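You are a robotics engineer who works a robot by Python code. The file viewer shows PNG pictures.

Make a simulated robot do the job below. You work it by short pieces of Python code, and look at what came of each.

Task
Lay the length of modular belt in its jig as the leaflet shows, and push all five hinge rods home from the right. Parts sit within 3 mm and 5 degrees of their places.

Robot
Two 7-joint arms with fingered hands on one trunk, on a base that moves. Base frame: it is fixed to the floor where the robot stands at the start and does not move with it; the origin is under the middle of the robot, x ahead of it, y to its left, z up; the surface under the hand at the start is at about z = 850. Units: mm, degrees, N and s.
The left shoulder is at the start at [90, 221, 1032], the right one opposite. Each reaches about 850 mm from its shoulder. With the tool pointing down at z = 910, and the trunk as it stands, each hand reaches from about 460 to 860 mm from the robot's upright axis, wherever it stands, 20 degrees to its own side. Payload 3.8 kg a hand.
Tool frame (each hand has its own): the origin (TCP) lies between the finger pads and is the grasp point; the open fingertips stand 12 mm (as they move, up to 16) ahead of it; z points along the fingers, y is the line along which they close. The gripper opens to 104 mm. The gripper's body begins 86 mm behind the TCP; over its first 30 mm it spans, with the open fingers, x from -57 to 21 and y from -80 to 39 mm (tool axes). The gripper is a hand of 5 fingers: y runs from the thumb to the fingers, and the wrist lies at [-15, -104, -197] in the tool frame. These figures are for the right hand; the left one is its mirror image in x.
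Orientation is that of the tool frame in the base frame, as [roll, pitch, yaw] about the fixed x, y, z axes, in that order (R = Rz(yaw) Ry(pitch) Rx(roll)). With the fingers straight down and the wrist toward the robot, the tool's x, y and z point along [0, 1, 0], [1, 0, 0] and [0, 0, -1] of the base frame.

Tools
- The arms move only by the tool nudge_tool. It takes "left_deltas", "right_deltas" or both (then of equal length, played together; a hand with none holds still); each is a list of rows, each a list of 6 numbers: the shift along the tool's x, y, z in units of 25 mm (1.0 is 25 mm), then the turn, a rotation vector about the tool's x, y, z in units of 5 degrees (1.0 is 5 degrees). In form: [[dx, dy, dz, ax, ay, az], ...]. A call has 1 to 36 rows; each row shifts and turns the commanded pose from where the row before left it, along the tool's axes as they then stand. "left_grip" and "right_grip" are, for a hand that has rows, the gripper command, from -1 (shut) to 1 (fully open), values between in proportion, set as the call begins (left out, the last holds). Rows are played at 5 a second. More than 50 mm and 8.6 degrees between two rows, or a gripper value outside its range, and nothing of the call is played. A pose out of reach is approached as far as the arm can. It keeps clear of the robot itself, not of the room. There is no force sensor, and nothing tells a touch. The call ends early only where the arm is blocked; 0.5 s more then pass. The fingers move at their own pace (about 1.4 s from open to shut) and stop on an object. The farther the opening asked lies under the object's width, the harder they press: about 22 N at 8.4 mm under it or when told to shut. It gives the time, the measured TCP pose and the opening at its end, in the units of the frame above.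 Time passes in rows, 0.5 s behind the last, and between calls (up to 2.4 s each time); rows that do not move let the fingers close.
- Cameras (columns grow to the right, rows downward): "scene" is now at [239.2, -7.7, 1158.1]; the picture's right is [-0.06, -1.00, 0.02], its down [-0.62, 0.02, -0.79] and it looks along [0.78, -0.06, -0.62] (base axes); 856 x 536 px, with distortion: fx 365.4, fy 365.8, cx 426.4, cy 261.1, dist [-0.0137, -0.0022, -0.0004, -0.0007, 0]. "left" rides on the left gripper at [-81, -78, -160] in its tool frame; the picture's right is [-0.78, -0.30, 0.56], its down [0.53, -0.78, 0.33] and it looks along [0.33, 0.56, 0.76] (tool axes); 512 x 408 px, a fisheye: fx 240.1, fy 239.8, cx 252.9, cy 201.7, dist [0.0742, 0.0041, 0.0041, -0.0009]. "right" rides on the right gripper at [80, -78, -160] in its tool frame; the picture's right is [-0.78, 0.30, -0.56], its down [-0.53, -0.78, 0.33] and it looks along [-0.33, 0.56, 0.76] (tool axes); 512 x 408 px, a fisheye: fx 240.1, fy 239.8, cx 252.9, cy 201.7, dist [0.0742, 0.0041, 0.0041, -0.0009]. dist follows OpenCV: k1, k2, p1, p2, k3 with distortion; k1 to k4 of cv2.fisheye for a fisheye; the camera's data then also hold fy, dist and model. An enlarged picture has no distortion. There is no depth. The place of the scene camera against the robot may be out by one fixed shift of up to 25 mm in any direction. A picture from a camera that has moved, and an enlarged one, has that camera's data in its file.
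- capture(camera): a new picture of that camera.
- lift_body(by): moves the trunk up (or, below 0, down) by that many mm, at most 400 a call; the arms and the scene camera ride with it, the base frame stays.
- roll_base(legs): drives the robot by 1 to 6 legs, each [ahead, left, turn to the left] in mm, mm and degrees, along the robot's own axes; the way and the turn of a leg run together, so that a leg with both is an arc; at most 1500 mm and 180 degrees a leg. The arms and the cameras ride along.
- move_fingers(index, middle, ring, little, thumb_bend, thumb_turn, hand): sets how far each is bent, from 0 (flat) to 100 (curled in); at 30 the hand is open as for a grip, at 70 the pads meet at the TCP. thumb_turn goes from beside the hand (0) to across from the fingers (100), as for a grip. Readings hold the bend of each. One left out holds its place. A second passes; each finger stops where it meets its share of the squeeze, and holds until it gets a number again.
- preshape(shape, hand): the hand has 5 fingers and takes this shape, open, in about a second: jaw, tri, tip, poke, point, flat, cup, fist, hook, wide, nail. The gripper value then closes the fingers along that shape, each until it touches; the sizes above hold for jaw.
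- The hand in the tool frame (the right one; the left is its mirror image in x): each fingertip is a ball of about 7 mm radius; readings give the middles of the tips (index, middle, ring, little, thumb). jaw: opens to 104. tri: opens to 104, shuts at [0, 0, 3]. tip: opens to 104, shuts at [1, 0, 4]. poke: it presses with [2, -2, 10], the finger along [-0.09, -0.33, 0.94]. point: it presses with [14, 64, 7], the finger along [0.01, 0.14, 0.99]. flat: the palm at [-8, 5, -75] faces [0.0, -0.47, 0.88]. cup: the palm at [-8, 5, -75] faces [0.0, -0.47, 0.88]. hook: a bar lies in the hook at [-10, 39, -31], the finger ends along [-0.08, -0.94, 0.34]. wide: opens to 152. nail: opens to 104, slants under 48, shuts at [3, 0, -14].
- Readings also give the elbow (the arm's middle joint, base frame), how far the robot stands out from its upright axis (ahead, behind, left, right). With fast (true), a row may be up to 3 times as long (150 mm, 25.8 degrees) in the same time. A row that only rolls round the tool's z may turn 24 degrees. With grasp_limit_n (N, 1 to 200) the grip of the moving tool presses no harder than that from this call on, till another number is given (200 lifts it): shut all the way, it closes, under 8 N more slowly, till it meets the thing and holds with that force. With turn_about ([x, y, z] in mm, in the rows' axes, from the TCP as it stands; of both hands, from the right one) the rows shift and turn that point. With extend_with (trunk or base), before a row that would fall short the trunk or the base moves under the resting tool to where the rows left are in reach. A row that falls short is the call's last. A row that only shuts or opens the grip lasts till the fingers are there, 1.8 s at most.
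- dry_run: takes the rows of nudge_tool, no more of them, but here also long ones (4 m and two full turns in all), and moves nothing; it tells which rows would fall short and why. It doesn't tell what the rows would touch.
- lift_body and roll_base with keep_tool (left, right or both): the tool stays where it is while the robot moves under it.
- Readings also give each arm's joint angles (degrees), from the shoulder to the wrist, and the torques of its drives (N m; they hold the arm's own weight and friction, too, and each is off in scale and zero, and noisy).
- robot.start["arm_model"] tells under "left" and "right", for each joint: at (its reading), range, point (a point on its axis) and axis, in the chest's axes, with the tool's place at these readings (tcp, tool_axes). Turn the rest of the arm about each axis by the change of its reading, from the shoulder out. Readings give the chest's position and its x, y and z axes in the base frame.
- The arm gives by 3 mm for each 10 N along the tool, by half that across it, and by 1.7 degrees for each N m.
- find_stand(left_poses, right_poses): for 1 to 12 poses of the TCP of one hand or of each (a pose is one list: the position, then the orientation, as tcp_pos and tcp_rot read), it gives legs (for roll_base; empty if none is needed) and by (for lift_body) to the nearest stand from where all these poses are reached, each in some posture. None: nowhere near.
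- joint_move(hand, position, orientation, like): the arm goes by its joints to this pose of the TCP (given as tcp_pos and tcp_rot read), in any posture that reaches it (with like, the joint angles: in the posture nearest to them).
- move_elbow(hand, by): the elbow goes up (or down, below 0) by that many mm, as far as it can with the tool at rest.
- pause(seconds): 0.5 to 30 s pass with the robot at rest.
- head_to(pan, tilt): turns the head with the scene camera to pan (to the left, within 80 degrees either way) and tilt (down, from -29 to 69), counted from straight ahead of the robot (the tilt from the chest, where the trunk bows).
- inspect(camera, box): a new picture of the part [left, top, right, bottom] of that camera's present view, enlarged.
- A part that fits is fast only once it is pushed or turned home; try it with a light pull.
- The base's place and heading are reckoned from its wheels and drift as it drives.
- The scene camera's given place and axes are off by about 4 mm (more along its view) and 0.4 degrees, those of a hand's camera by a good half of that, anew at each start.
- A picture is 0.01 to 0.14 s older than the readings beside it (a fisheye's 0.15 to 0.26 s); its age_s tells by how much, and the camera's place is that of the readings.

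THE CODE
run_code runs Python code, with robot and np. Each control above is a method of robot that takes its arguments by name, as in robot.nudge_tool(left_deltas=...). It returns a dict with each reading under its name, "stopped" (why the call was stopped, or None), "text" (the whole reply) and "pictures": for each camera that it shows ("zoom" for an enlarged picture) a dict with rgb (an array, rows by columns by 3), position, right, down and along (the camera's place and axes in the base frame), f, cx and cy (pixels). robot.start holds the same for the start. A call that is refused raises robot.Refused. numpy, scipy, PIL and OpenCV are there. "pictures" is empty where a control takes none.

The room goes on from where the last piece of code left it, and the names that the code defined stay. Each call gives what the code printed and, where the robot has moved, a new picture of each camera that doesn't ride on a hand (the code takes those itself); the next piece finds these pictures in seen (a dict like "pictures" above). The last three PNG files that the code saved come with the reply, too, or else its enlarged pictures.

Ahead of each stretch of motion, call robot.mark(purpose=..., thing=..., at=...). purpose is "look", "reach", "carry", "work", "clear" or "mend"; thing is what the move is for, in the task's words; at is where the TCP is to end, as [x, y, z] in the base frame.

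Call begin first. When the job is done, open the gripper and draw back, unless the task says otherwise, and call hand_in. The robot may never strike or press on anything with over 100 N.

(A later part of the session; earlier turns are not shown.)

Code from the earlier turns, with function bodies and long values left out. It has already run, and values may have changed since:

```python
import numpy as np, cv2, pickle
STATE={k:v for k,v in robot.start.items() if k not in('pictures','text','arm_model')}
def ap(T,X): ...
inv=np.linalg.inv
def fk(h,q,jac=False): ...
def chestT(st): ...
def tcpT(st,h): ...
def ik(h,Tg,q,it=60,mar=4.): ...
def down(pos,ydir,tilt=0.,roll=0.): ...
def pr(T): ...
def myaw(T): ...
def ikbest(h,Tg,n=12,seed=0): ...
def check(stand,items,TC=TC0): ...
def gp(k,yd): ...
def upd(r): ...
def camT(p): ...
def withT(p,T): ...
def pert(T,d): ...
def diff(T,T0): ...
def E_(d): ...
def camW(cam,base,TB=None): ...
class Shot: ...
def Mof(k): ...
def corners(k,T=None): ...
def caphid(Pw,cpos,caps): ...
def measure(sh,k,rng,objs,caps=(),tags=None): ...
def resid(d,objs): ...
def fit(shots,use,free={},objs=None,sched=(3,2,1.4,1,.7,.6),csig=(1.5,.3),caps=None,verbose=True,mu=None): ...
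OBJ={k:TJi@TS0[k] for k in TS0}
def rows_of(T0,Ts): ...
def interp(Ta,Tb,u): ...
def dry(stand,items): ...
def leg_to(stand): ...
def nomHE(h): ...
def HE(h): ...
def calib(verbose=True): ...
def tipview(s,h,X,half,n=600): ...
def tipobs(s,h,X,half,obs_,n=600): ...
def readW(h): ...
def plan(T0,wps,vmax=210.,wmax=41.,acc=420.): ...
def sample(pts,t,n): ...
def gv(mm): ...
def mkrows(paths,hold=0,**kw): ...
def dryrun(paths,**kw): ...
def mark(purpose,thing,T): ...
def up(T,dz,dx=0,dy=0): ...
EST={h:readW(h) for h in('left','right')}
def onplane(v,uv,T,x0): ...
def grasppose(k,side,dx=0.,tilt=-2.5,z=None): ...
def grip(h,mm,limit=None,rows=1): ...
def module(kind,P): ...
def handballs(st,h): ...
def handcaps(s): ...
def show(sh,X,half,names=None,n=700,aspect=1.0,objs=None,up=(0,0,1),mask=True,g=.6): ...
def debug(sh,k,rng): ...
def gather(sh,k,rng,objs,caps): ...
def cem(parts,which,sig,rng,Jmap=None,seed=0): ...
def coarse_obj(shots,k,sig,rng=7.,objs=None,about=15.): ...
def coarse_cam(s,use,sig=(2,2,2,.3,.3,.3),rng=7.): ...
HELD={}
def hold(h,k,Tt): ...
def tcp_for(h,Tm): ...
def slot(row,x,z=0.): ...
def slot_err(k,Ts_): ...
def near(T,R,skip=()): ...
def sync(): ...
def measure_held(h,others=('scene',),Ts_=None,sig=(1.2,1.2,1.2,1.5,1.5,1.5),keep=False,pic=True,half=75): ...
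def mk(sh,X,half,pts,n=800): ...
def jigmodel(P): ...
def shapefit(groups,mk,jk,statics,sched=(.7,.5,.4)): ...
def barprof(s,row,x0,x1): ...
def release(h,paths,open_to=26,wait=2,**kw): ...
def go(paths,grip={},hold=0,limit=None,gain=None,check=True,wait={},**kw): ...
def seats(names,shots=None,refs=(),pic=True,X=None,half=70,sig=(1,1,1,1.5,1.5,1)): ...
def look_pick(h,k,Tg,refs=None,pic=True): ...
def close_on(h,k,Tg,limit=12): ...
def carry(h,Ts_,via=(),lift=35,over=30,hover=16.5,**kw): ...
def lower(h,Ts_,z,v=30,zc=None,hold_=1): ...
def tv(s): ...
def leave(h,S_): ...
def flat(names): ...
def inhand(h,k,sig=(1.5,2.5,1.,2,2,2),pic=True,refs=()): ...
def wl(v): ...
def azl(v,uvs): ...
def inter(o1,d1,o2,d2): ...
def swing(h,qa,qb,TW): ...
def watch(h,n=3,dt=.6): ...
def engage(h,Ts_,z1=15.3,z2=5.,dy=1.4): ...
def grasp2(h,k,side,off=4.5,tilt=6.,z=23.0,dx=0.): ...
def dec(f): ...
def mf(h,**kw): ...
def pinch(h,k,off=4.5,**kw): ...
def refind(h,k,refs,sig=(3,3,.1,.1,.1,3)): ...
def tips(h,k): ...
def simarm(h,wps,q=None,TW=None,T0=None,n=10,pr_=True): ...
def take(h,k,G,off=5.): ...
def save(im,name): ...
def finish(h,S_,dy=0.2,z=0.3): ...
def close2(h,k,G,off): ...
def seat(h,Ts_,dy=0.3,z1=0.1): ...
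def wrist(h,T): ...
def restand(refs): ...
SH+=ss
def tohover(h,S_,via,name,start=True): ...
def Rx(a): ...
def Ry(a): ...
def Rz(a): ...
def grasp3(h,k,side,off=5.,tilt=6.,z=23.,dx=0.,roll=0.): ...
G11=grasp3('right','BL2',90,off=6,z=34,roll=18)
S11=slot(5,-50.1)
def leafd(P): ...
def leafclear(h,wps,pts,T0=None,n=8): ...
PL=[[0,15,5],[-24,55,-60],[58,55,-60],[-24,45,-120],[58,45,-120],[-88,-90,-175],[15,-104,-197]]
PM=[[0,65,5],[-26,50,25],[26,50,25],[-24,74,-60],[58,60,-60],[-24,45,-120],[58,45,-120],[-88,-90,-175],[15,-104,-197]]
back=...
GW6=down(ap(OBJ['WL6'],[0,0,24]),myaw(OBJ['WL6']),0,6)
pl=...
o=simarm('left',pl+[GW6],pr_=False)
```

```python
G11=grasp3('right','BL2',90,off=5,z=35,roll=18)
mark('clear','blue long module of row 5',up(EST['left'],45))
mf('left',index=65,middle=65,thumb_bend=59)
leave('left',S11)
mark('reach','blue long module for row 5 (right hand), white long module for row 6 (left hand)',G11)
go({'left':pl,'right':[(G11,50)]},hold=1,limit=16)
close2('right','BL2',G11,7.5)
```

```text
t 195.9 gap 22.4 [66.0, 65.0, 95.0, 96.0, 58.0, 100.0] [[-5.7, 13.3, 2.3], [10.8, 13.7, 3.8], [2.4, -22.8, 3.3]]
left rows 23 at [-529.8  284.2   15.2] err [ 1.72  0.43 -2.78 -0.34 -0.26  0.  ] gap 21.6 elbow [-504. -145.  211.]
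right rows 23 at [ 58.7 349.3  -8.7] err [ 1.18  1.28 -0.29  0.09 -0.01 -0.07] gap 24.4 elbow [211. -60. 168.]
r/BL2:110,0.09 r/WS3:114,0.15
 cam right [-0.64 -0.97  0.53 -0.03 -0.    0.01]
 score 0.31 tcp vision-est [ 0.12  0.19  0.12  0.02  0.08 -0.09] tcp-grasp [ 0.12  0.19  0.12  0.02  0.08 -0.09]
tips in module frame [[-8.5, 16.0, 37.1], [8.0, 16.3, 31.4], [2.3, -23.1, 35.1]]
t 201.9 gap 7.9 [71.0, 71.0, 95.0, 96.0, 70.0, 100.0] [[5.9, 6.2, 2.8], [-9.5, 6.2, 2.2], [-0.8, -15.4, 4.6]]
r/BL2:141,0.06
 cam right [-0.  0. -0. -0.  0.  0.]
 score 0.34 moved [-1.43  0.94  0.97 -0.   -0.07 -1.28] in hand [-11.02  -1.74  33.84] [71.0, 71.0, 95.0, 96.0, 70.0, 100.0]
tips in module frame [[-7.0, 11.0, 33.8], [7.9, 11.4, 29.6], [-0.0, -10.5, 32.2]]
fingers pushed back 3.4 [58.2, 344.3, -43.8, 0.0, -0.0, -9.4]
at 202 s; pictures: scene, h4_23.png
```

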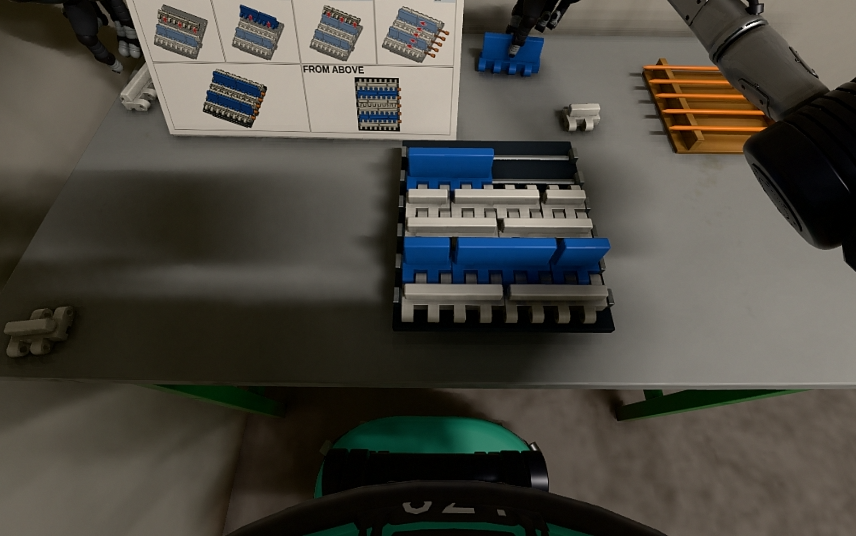

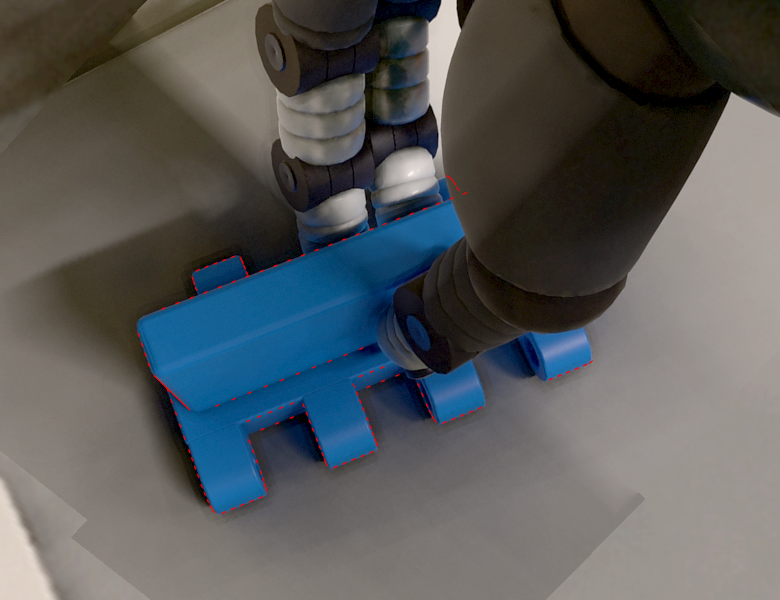

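```python
S12=slot(5,50.25); Tp=tcp_for('right',S12); print(pr(Tp))
mark('carry','blue long module to row 5',Tp)
path=[(up(EST['right'],7),30,2),(up(EST['right'],55,dy=-30),110,35),(up(Tp,32,dx=10,dy=85),170,40),(up(Tp,28,dx=4,dy=12),120,9),(up(Tp,22,dx=2,dy=3),60,2),(up(Tp,18.5,dx=1.5,dy=2.8),35)]
o=simarm('right',path)
go({'right':path},hold=2); print(STATE['right_fingertips'])
sh=measure_held('right',Ts_=S12,others=('scene',),half=70,keep=True)
```

```text
[50.1, 62.3, 35.2, -174.0, -18.1, -178.8]
[ 59. 350.  -2.] q [ 74.  15. -47.  45.  48. -62.  32.] e 0.0 elbow [211. -61. 168.] wrist [125. 256. 191.]
[ 59. 320.  46.] q [ 73.  22. -46.  63.  48. -71.  40.] e 0.1 elbow [245. -72. 164.] wrist [125. 226. 239.]
[ 60. 147.  67.] q [ 55.  45. -40. 111.  56. -81.  51.] e 0.0 elbow [ 349. -155.  131.] wrist [141.  66. 259.]
[54. 74. 63.] q [ 48.  53. -37. 128.  56. -82.  60.] e 0.1 elbow [ 378. -191.  132.] wrist [134.  -7. 255.]
[52. 65. 57.] q [ 46.  53. -37. 130.  55. -82.  61.] e 0.0 elbow [ 381. -197.  131.] wrist [133. -16. 249.]
[52. 65. 54.] q [ 46.  53. -38. 130.  54. -81.  61.] e 0.0 elbow [ 381. -198.  130.] wrist [132. -16. 246.]
right rows 16 at [51.6 65.1 53.7] err [ 1.45  0.95 -1.65  0.21 -0.13 -0.02] gap 7.6 elbow [ 382. -196.  129.]
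[[5.6, 7.0, 2.4], [-11.6, 6.0, 0.7], [-24.7, -6.7, -54.1], [-35.7, -8.0, -61.1], [0.6, -15.1, 4.1]]
r/J:192,0.16 r/WL2:138,0.14 r/WL3:222,0.15 r/WL4:245,0.12 r/WL5:251,0.10 r/WS2:142,0.10 r/WS4:123,0.10 r/BL1:247,0.08 r/BL3:243,0.12 r/BS2:125,0.09 r/BL2:131,0.07 s/J:240,0.05 s/WL2:339,0.08 s/WL3:147,0.14 s/WL4:148,0.15 s/WL5:196,0.11 s/WS2:124,0.11 s/WS4:115,0.09 s/BL1:161,0.09 s/BL3:171,0.08 s/BS2:107,0.07 s/BL2:123,0.25
 cam right [-0.94 -1.2   0.01  0.15 -0.14 -0.02]
 cam scene [-0.38 -0.23  0.12  0.01  0.03  0.01]
scores 0.19 0.29 tcp vision-est [-0.65 -0.36  0.37  0.22 -0.14  0.  ] 
 slip in hand [-1.15  0.23  1.29 -0.04 -1.31  1.68] sd [0.08 0.09 0.14 0.13 0.16 0.1 ]
   laid WL5 x 0.04 [-0.06  0.23  0.47  0.52  0.06  0.12]
   laid WS2 x -75.36 [-0.36 -0.19  0.44  0.25  0.16 -0.15]
   laid WS4 x 75.56 [0.26 0.23 0.49 0.39 0.03 0.13]
   laid BL1 x -50.38 [-0.28  0.19  0.5   0.14  0.05 -0.01]
 module - slot [ 2.39  3.23 16.43 -0.08 -1.69 -1.48]
at 205 s; pictures: scene, p5_24.png
```

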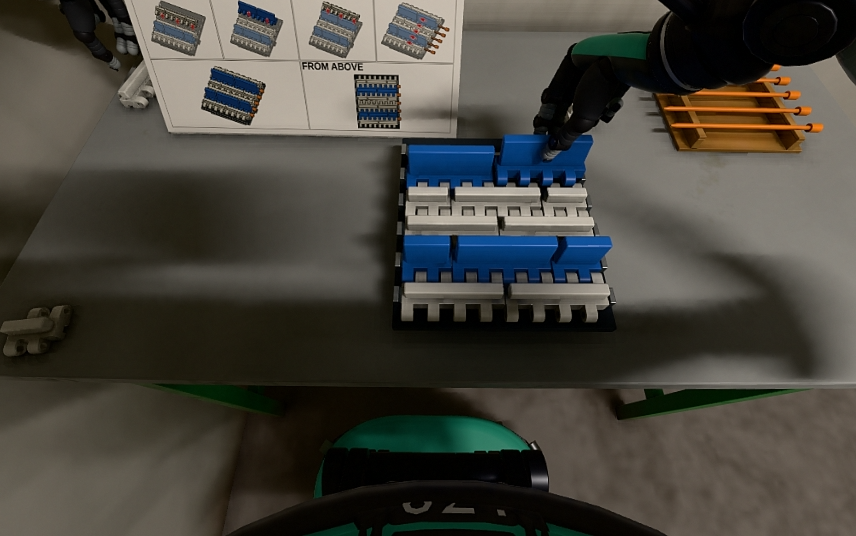

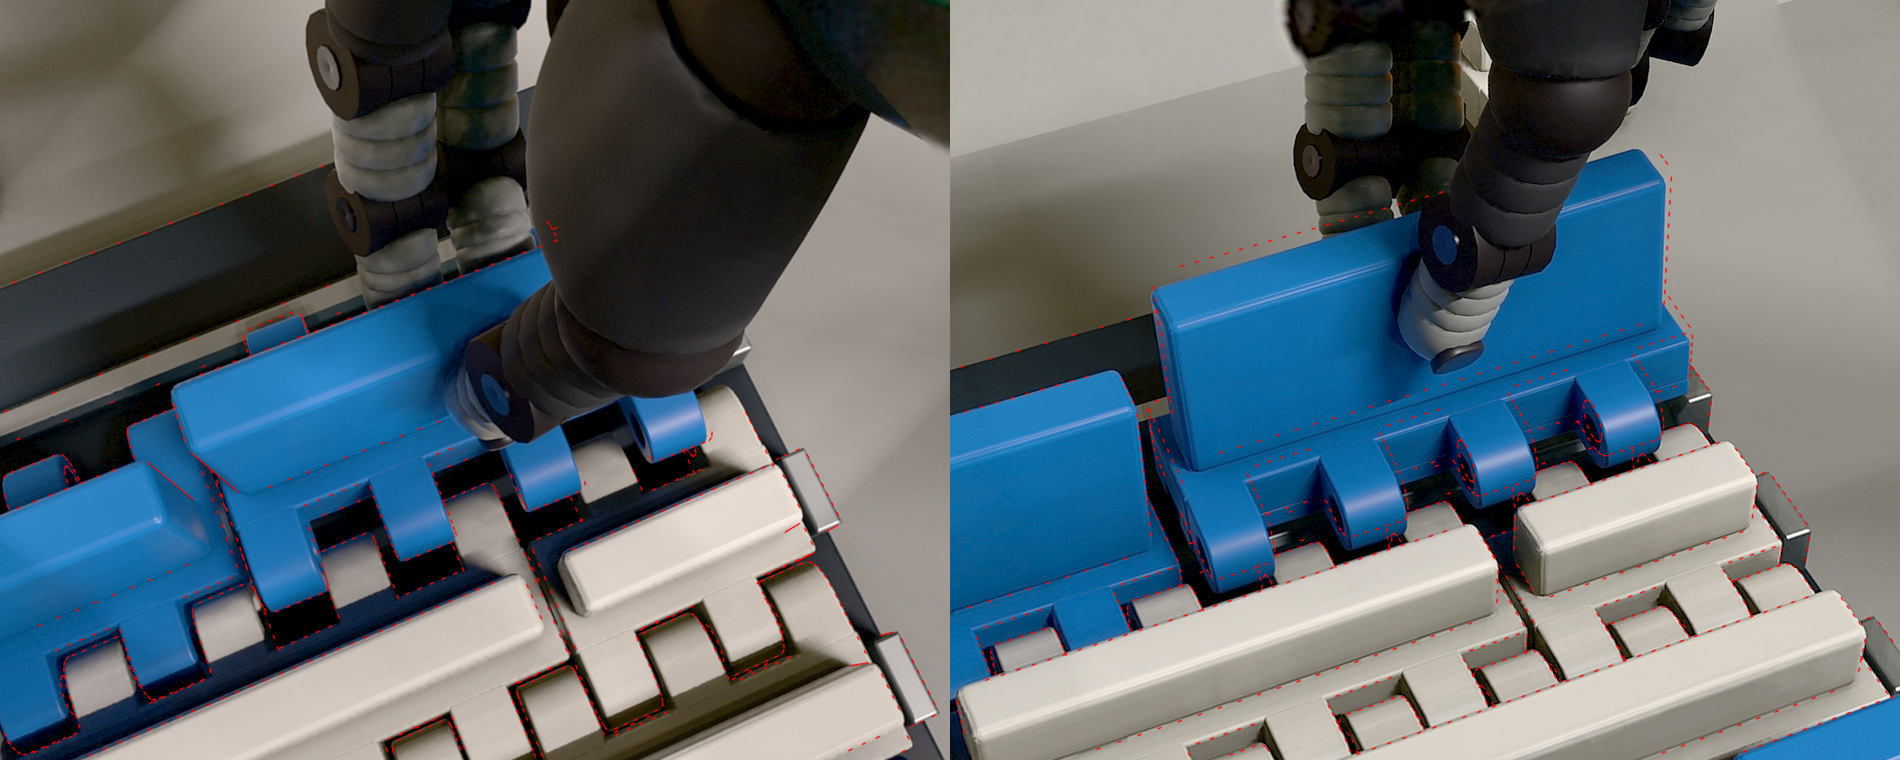

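```python
def refit(h,sh,S_,sig=(2,3,3,3,3,3),half=70):
    k,Gm=HELD[h]
    c=coarse_obj(sh,k,sig); sd=fit(sh,[k],free={k:[4,4,4,5,5,5]},sched=(1,.7,.5,.4),csig=(.01,.001))
    hold(h,k,EST[h]); print('score %.2f'%c[1],'change in hand',diff(HELD[h][1],Gm),'module - slot',slot_err(k,S_))
    save(np.hstack([show(q,OBJ[k][:3,3]+[0,0,15],half,n=760,aspect=1.25) for q in sh[:2]]),'rf.png')
refit('right',sh,S12)
```

```text
r/BL2:109,0.22 s/BL2:240,0.11
 cam right [ 0. -0. -0. -0. -0. -0.]
 cam scene [-0.  0.  0.  0.  0.  0.]
score 0.32 change in hand [-2.52  1.32  4.27  1.65 -0.58  0.98] module - slot [ 3.42  4.15 11.49 -1.91 -2.43 -1.81]
at 205 s; pictures: rf_25.png
```

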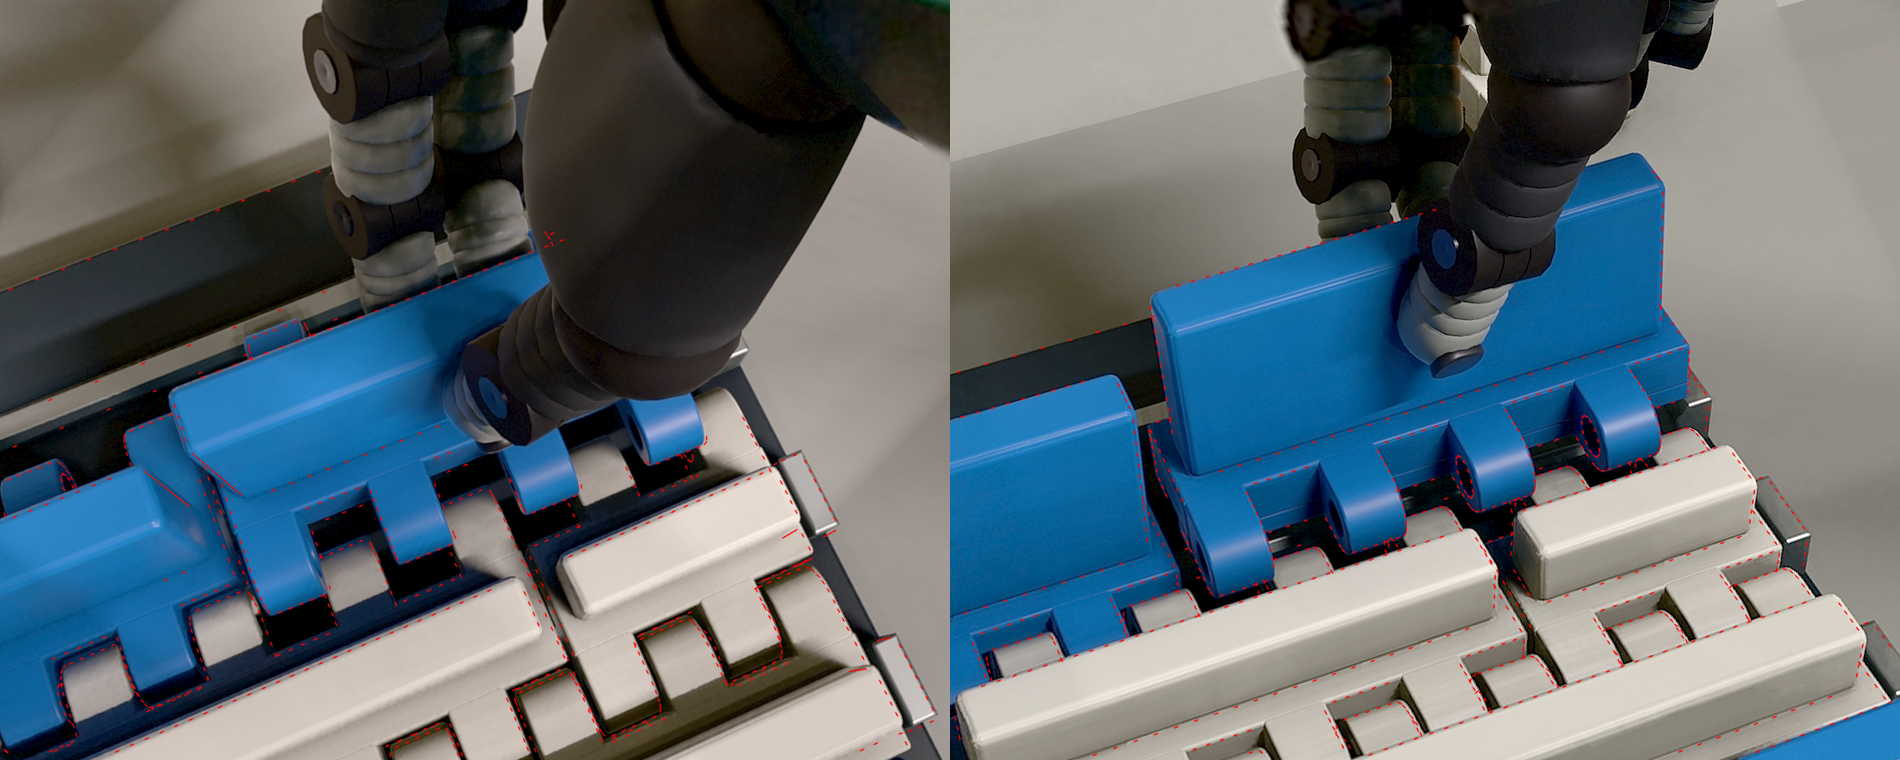

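```python
SH.pop()
sh=measure_held('right',Ts_=S12,others=('scene',),half=70,sig=(.5,.5,.5,.5,.5,.5),pic=False)
refit('right',sh,S12,sig=(1,1,1,1,1,1),half=60)
print(np.round(ap(inv(OBJ['BL2'])@EST['right'],np.array(STATE['right_fingertips'])[[0,1,4]]),1))
```

```text
r/J:194,0.19 r/WL2:140,0.13 r/WL3:220,0.16 r/WL4:241,0.12 r/WL5:252,0.10 r/WS2:144,0.10 r/WS4:125,0.12 r/BL1:245,0.08 r/BL3:235,0.14 r/BS2:127,0.10 r/BL2:136,0.13 s/J:236,0.05 s/WL2:338,0.08 s/WL3:147,0.14 s/WL4:148,0.17 s/WL5:196,0.11 s/WS2:119,0.10 s/WS4:116,0.10 s/BL1:162,0.08 s/BL3:172,0.08 s/BS2:107,0.08 s/BL2:240,0.08
 cam right [ 0.02 -0.59 -0.18  0.02  0.02 -0.04]
 cam scene [-0.51 -0.22  0.04  0.02  0.01  0.01]
scores 0.21 0.32 tcp vision-est [ 0.08 -0.05 -0.18 -0.    0.08 -0.02] 
 slip in hand [ 1.18 -0.6  -0.66 -0.47 -0.06 -0.36] sd [0.06 0.08 0.11 0.13 0.12 0.09]
   laid WL5 x 0.05 [-0.05  0.22  0.45  0.63  0.08  0.11]
   laid WS2 x -75.38 [-0.38 -0.2   0.39  0.24  0.18 -0.17]
   laid WS4 x 75.53 [0.23 0.2  0.54 0.5  0.06 0.19]
   laid BL1 x -50.37 [-0.27  0.17  0.49  0.15  0.06 -0.02]
 module - slot [ 2.55  3.55 12.35 -1.35 -2.35 -1.64]
r/BL2:81,0.08 s/BL2:241,0.11
 cam right [ 0. -0. -0. -0. -0. -0.]
 cam scene [-0.  0.  0.  0.  0.  0.]
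score 0.38 change in hand [-1.08  0.55  0.41  0.38 -0.05  0.26] module - slot [ 3.42  4.07 11.58 -1.79 -2.44 -1.76]
[[ -6.9   9.1  41. ]
 [  9.8   9.3  36.6]
 [ -0.9 -12.7  39. ]]
at 205 s; pictures: rf_26.png
```

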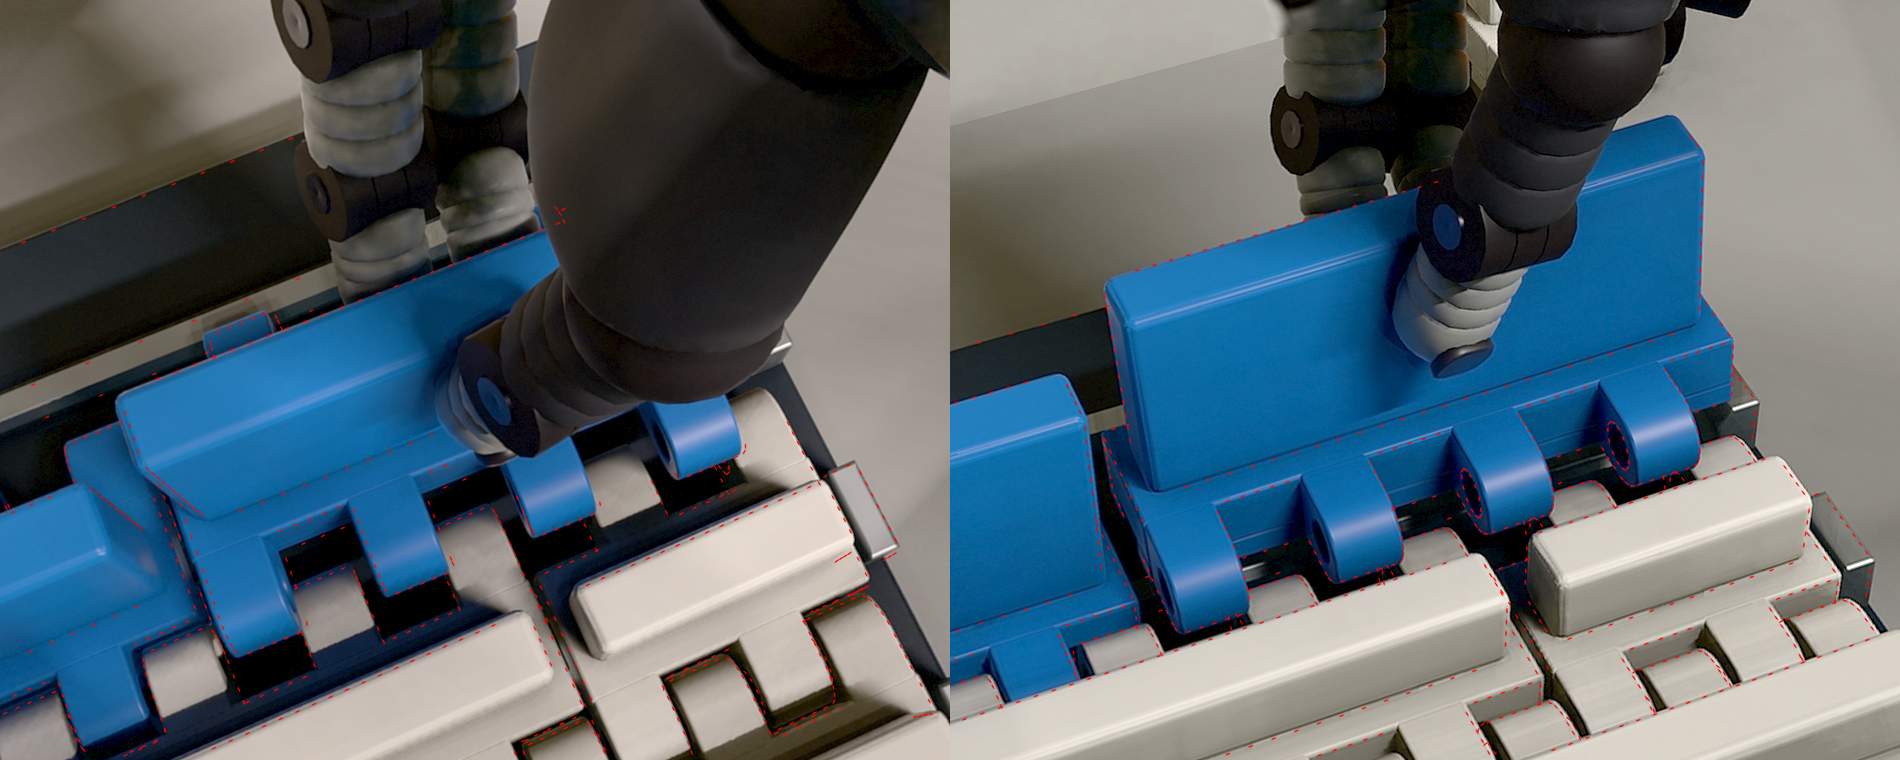

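```python
OBJ['BL2']=pert(OBJ['BL2'],np.array([-1.3,-.8,1.1,0,0,0])); hold('right','BL2',EST['right'])
for i in range(2): sh=measure_held('right',Ts_=S12,others=('scene',),half=60,sig=(.3,.3,.3,.3,.3,.3),pic=(i==1))
print(np.round(ap(inv(OBJ['BL2'])@EST['right'],np.array(STATE['right_fingertips'])[[0,1,4]]),1),STATE['time_s'])
```

```text
r/J:194,0.18 r/WL2:141,0.13 r/WL3:221,0.15 r/WL4:243,0.11 r/WL5:251,0.10 r/WS2:142,0.10 r/WS4:125,0.10 r/BL1:248,0.08 r/BL3:245,0.14 r/BS2:127,0.10 r/BL2:136,0.11 s/J:233,0.06 s/WL2:340,0.08 s/WL3:147,0.14 s/WL4:148,0.16 s/WL5:196,0.12 s/WS2:119,0.11 s/WS4:115,0.10 s/BL1:161,0.08 s/BL3:172,0.09 s/BS2:108,0.08 s/BL2:240,0.07
 cam right [-0.14 -0.63 -0.06  0.03 -0.02 -0.04]
 cam scene [-0.5  -0.25  0.03  0.02  0.01  0.01]
scores 0.21 0.33 tcp vision-est [ 0.03 -0.02  0.04  0.01  0.   -0.01] 
 slip in hand [-0.53  0.3   0.23 -0.38  0.01 -0.21] sd [0.06 0.08 0.11 0.13 0.12 0.09]
   laid WL5 x 0.05 [-0.05  0.25  0.44  0.69  0.08  0.11]
   laid WS2 x -75.39 [-0.39 -0.18  0.36  0.22  0.19 -0.18]
   laid WS4 x 75.50 [0.2  0.19 0.58 0.55 0.08 0.22]
   laid BL1 x -50.36 [-0.26  0.18  0.49  0.15  0.06 -0.05]
 module - slot [ 2.57  3.56 12.31 -1.34 -2.39 -1.69]
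r/J:193,0.17 r/WL2:140,0.13 r/WL3:222,0.15 r/WL4:240,0.11 r/WL5:251,0.10 r/WS2:143,0.10 r/WS4:125,0.11 r/BL1:246,0.08 r/BL3:247,0.14 r/BS2:126,0.09 r/BL2:136,0.10 s/J:232,0.05 s/WL2:342,0.08 s/WL3:147,0.14 s/WL4:148,0.17 s/WL5:195,0.12 s/WS2:119,0.11 s/WS4:117,0.11 s/BL1:161,0.08 s/BL3:171,0.10 s/BS2:108,0.08 s/BL2:241,0.07
 cam right [-0.15 -0.62 -0.07  0.03 -0.02 -0.04]
 cam scene [-0.49 -0.26  0.03  0.02  0.01  0.01]
scores 0.21 0.35 tcp vision-est [ 0.01 -0.01  0.01  0.01 -0.   -0.01] 
 slip in hand [ 0.01 -0.    0.01  0.03 -0.    0.02] sd [0.06 0.08 0.11 0.13 0.12 0.09]
   laid WL5 x 0.04 [-0.06  0.26  0.43  0.71  0.08  0.11]
   laid WS2 x -75.40 [-0.4  -0.17  0.35  0.22  0.21 -0.18]
   laid WS4 x 75.49 [0.19 0.17 0.61 0.61 0.09 0.22]
   laid BL1 x -50.36 [-0.26  0.19  0.48  0.15  0.08 -0.05]
 module - slot [ 2.56  3.55 12.32 -1.37 -2.4  -1.71]
[[ -6.1  10.   40.2]
 [ 10.7  10.1  35.9]
 [ -0.1 -11.9  38.3]] 205.2
at 205 s; pictures: p5_27.png
```

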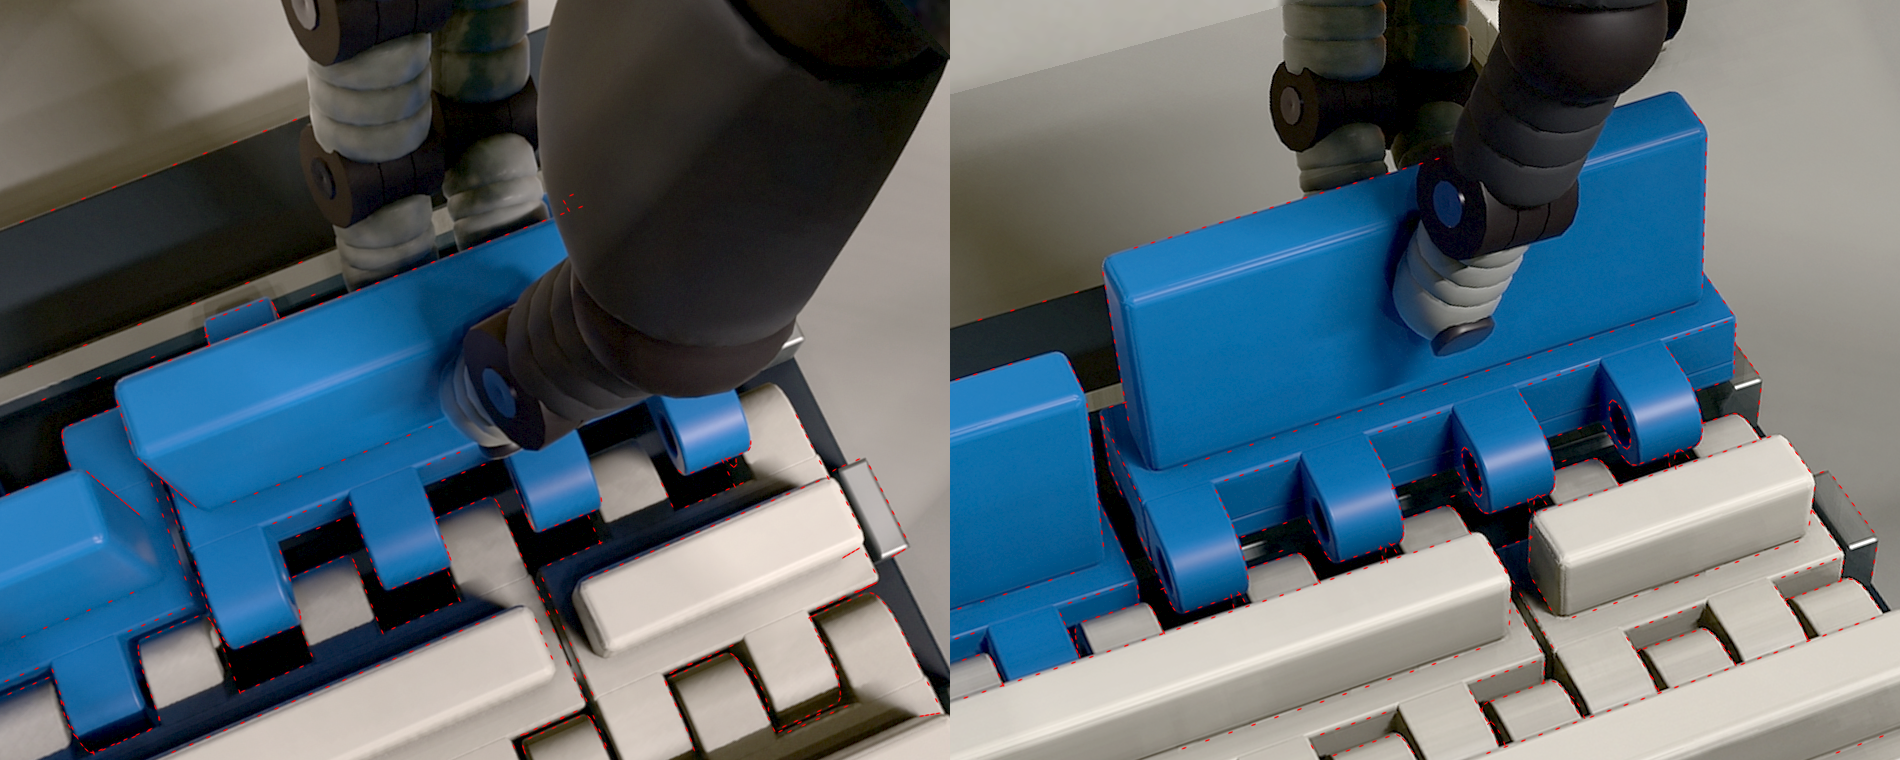

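```python
engage('right',S12,z1=14.,dy=1.6,z2=5.5)
sh=measure_held('right',Ts_=S12,others=('scene',),half=60,sig=(1,1,2,1,1.5,1.5))
```

```text
right rows 10 at [50.8 62.1 46.5] err [ 0.69  0.45 -0.36 -0.47 -0.06 -0.17] gap 7.6 elbow [ 389. -208.  128.]
r/J:189,0.14 r/WL2:146,0.14 r/WL3:213,0.14 r/WL4:238,0.12 r/WL5:249,0.11 r/WS2:125,0.11 r/WS4:115,0.09 r/BL1:245,0.09 r/BL3:252,0.13 r/BS2:123,0.07 r/BL2:134,0.10 s/J:245,0.05 s/WL2:341,0.08 s/WL3:149,0.15 s/WL4:147,0.17 s/WL5:192,0.14 s/WS2:118,0.10 s/WS4:107,0.07 s/BL1:155,0.06 s/BL3:173,0.08 s/BS2:108,0.09 s/BL2:157,0.09
 cam right [-0.25  1.27  1.76 -0.26 -0.08 -0.06]
 cam scene [-0.6  -0.35 -0.08  0.04 -0.01  0.  ]
scores 0.20 0.32 tcp vision-est [-0.3   0.59  0.84 -0.43 -0.13 -0.11] 
 slip in hand [-0.73  0.54  1.04 -0.01 -0.42  0.11] sd [0.07 0.08 0.14 0.14 0.14 0.09]
   laid WL5 x 0.09 [-0.01  0.15  0.45  0.51  0.05  0.02]
   laid WS2 x -75.41 [-0.41 -0.21  0.37  0.2   0.21 -0.18]
   laid WS4 x 75.46 [0.16 0.13 0.6  0.5  0.1  0.23]
   laid BL1 x -50.42 [-0.32  0.26  0.42  0.19  0.1  -0.03]
 module - slot [ 0.08  2.25  5.11 -0.43 -0.56 -0.19]
at 207 s; pictures: scene, p6_28.png
```

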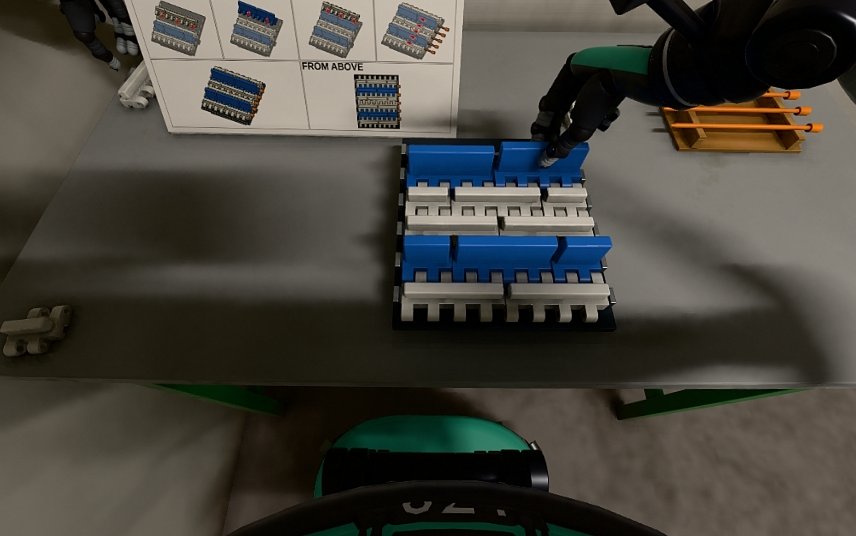

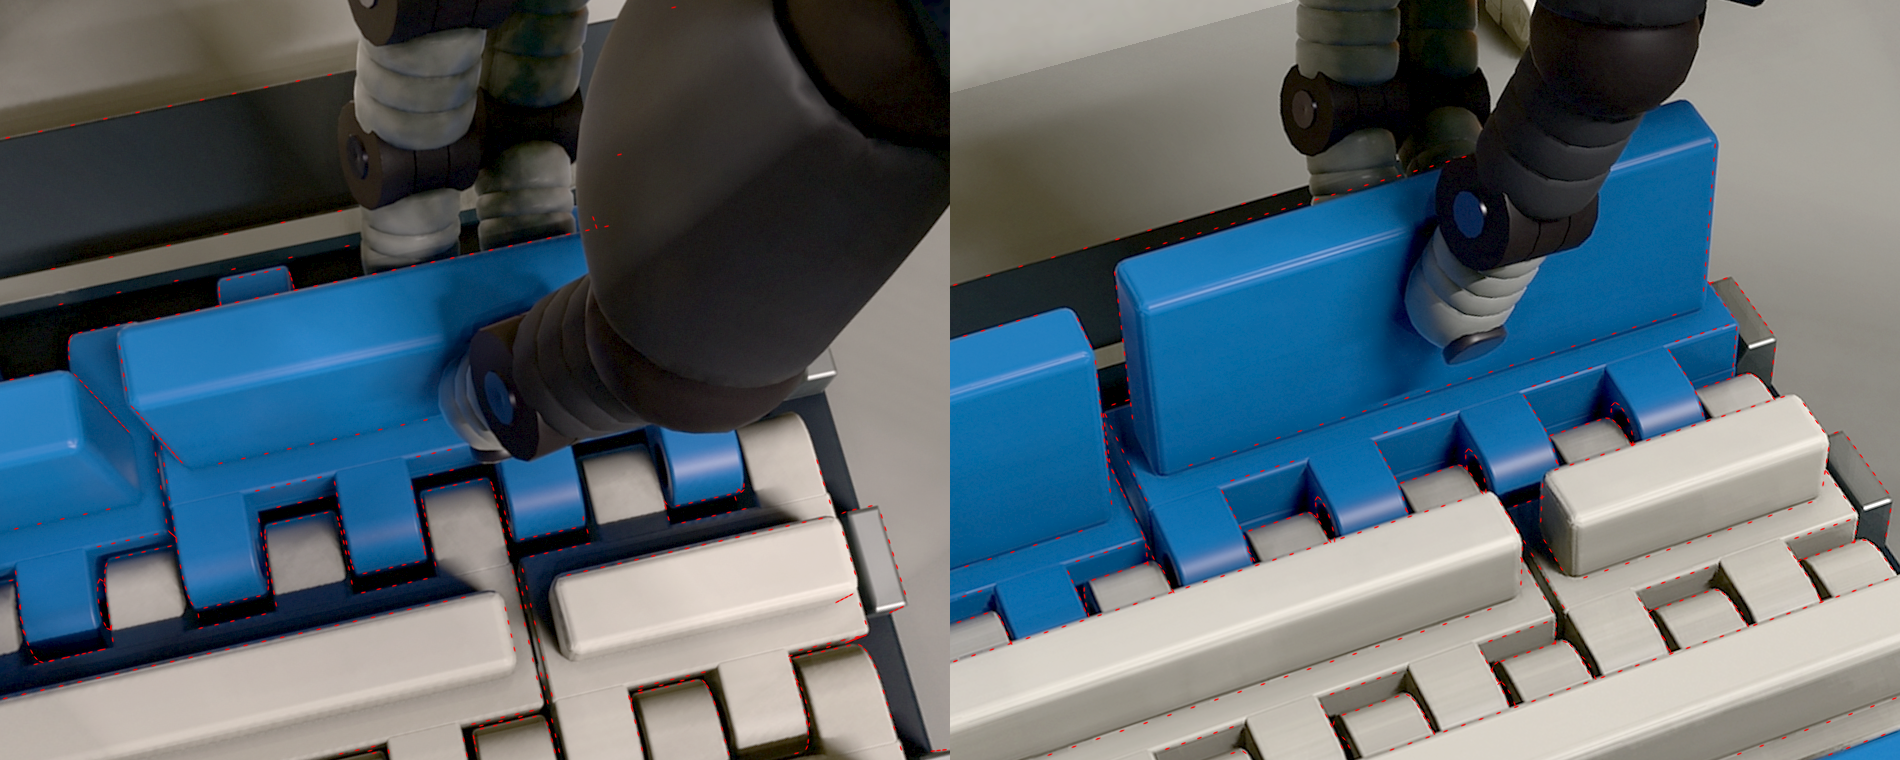

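```python
Tp=tcp_for('right',S12)
go({'right':[(up(Tp,5.3,dy=.3),10,.3),(up(Tp,0.5,dy=.3),11)]},hold=2)
sh=measure_held('right',Ts_=S12,others=('scene',),half=60,sig=(1,1,2,1,1.5,1.5))
```

```text
right rows 8 at [50.8 60.4 42.7] err [ 1.2   0.62 -0.22 -0.02 -0.07  0.28] gap 7.6 elbow [ 392. -212.  132.]
r/J:179,0.12 r/WL2:158,0.14 r/WL3:217,0.11 r/WL4:247,0.12 r/WL5:242,0.10 r/WS2:126,0.12 r/WS4:101,0.09 r/BL1:230,0.10 r/BL3:244,0.12 r/BS2:132,0.07 r/BL2:104,0.10 s/J:242,0.04 s/WL2:339,0.08 s/WL3:148,0.13 s/WL4:147,0.18 s/WL5:192,0.11 s/WS2:118,0.10 s/WS4:111,0.07 s/BL1:161,0.08 s/BL3:172,0.07 s/BS2:108,0.09 s/BL2:141,0.06
 cam right [-0.34 -0.62  0.08  0.05 -0.06  0.21]
 cam scene [-0.52 -0.27 -0.04  0.03 -0.    0.01]
scores 0.21 0.29 tcp vision-est [ 0.21 -0.15 -0.35  0.03 -0.04  0.34] 
 slip in hand [ 0.41 -0.36 -1.17 -0.22 -0.08 -0.11] sd [0.06 0.12 0.12 0.16 0.13 0.11]
   laid WL5 x 0.12 [ 0.02  0.12  0.42  0.38 -0.   -0.03]
   laid WS2 x -75.39 [-0.39 -0.2   0.35  0.14  0.21 -0.19]
   laid WS4 x 75.44 [0.14 0.09 0.62 0.39 0.12 0.23]
   laid BL1 x -50.39 [-0.29  0.27  0.42  0.18  0.07 -0.04]
 module - slot [ 0.32 -0.1   1.41  0.28 -0.1   0.36]
at 209 s; pictures: scene, p0_29.png
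```

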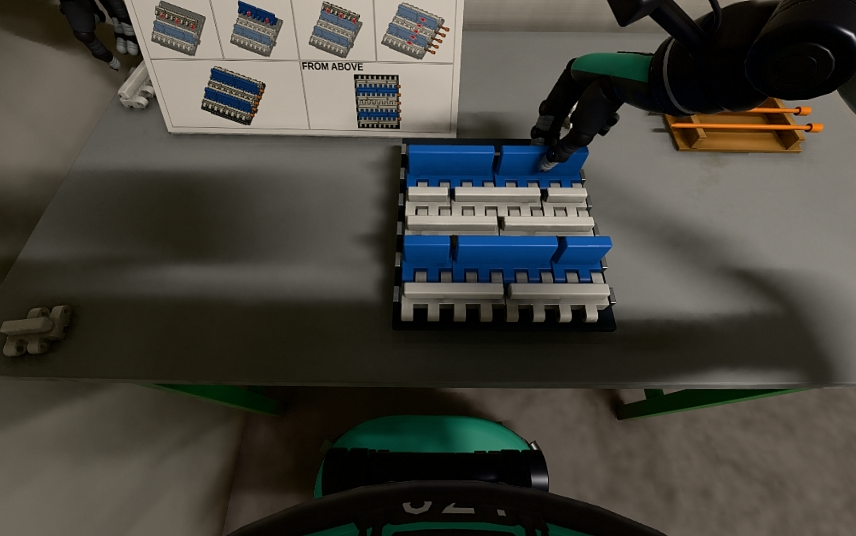

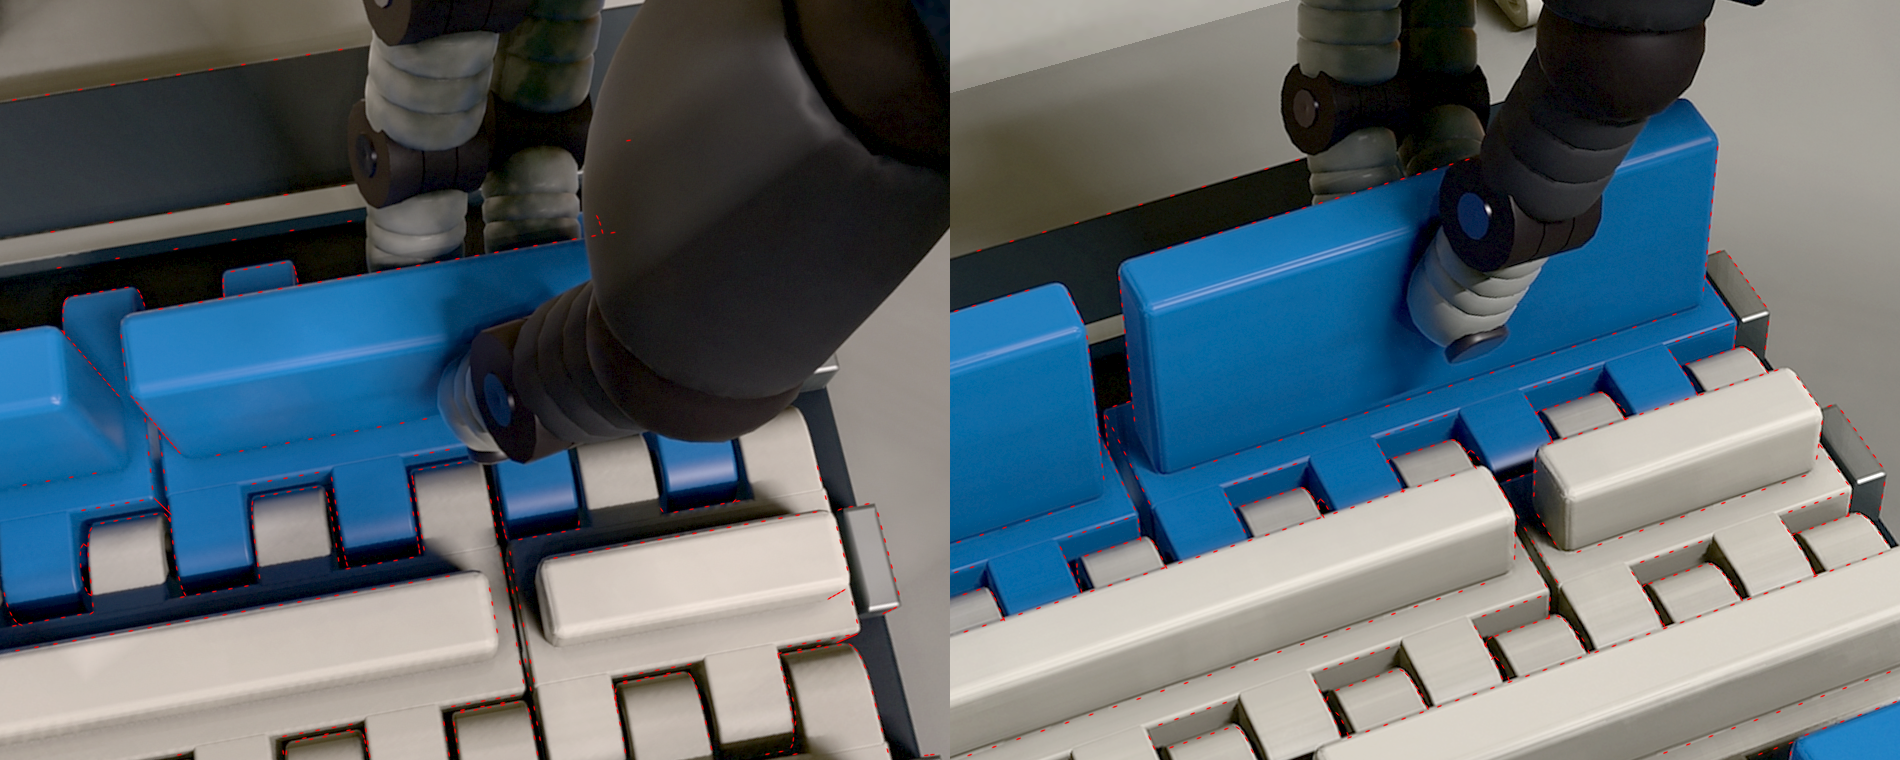

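```python
G13=grasp3('right','WS3',90,off=5,z=22.3)
mark('clear','blue long module of row 5',up(EST['right'],35))
mf('right',index=65,middle=65,thumb_bend=59)
leave('right',S12)
mark('reach','white short module for row 6',G13)
prr=[(up(EST['right'],5,dy=1.),40,2),(up(EST['right'],30,dy=4.),100,12),(down([100,150,72],92,6,8),None,40),(up(G13,55,dy=-10,dx=-5),None,25),(up(G13,26),80)]
go({'right':prr},hold=1,limit=16)
seats(['BL2','BL1'],half=110)
```

```text
t 210.3 gap 22.5 [65.0, 65.0, 95.0, 96.0, 59.0, 100.0] [[6.0, 14.4, 3.2], [-11.4, 13.2, 4.4], [-3.3, -22.2, 3.3]]
right rows 11 at [149.7 228.    4.1] err [-0.31  2.29 -0.22  0.38  0.42 -0.27] gap 22.0 elbow [ 332. -134.  141.]
s/J:252,0.05 s/WL1:299,0.07 s/WL2:337,0.08 s/BS1:123,0.13 s/BL3:172,0.08 s/BS2:109,0.09 s/WL3:149,0.15 s/WL4:143,0.11 s/WS2:116,0.11 s/WS4:110,0.08 s/WL5:191,0.09 s/BL1:160,0.07 s/BL2:153,0.06
 cam scene [-0.64 -0.08  0.14 -0.01  0.   -0.02]
 seat BL2 [ 0.57 -0.32  0.47  0.05 -0.28 -0.13] sd [0.2  0.34 0.38 0.26 0.19 0.2 ]
 seat BL1 [-0.39 -0.44  0.98  0.09  0.07 -0.05] sd [0.1  0.27 0.3  0.29 0.19 0.21]
at 213 s; pictures: scene, s2_30.png
```

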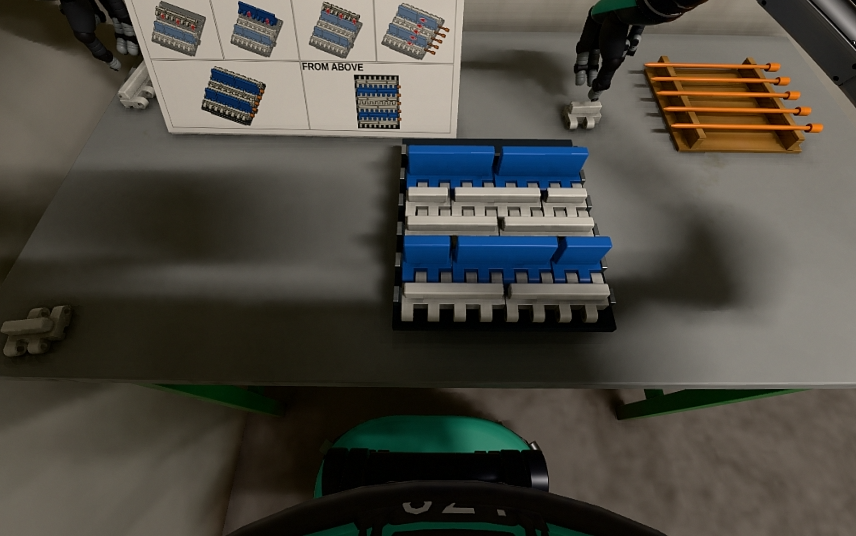

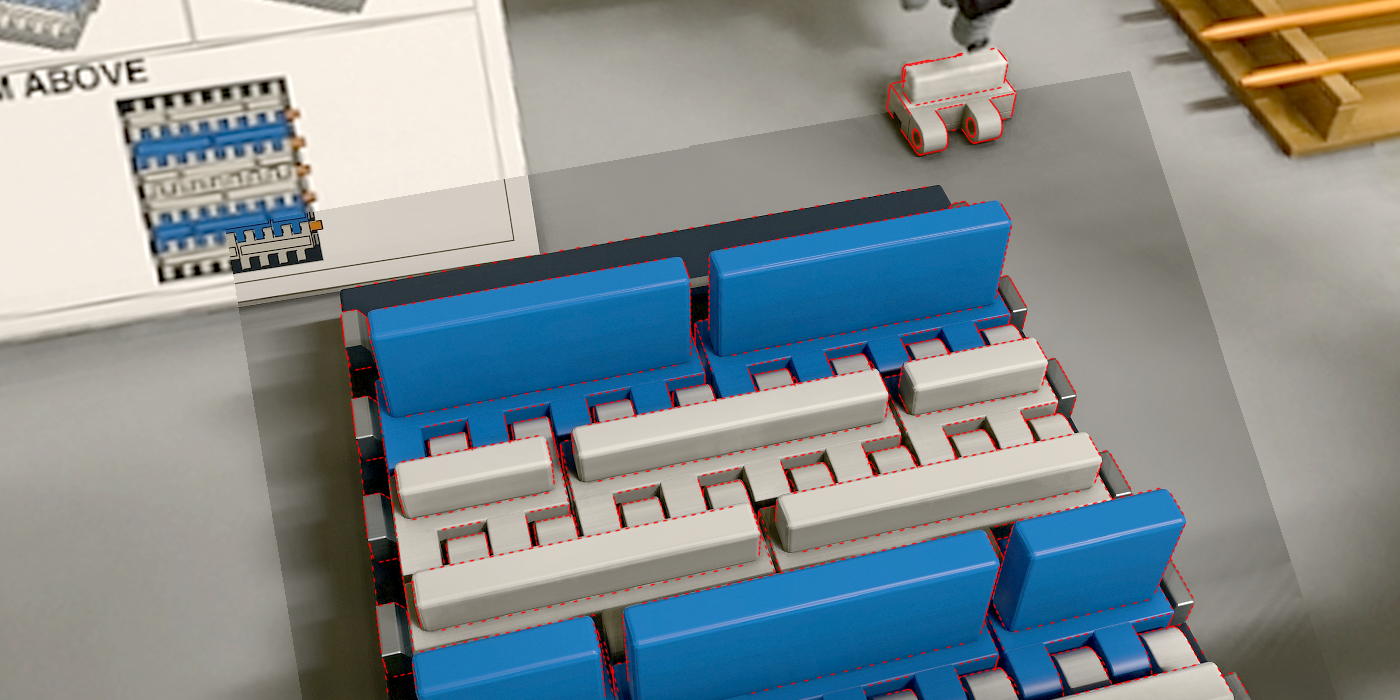

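```python
flat(['BL2','BL1'])
mark('reach','white long module for row 6',GW6)
r=upd(robot.preshape(shape='tip',hand='left')); print(STATE['time_s'],STATE['left_finger_gap'],STATE['left_bend'],STATE['left_fingertips'])
s=Shot('left'); s.T=EST['left']@HE('left'); s.T0=s.T.copy(); s.cover(corners('WL6'))
c=coarse_cam(s,['WL6']); fit([s],['WL6'],sched=(1,.7,.5,.4)); Tt=s.T@inv(HE('left')); print(c[1],diff(Tt,EST['left'])); EST['left']=Tt
tips('left','WL6'); s.cover(ap(Tt,np.array(STATE['left_fingertips'])[[0,4]]))
save(show(s,OBJ['WL6'][:3,3]+[0,0,35],100,n=800,aspect=1.3),'w6.png')
```

```text
213.6 94.8 [32.0, 91.0, 95.0, 96.0, 34.0, 96.0] [[-0.8, 54.8, 3.6], [8.9, -3.6, -43.1], [25.0, -6.9, -54.6], [36.9, -9.0, -62.4], [-0.3, -58.3, 2.3]]
l/WL6:345,0.09
 cam left [-0.3  -0.2  -1.79 -0.06 -0.14 -0.02]
0.23252228145528497 [ 0.09 -0.32 -2.09 -0.06 -0.14 -0.02]
tips in module frame [[54.8, -1.4, 52.7], [-3.4, 3.6, 100.3], [-58.3, -1.0, 54.4]]
at 214 s; pictures: scene, w6_31.png
```

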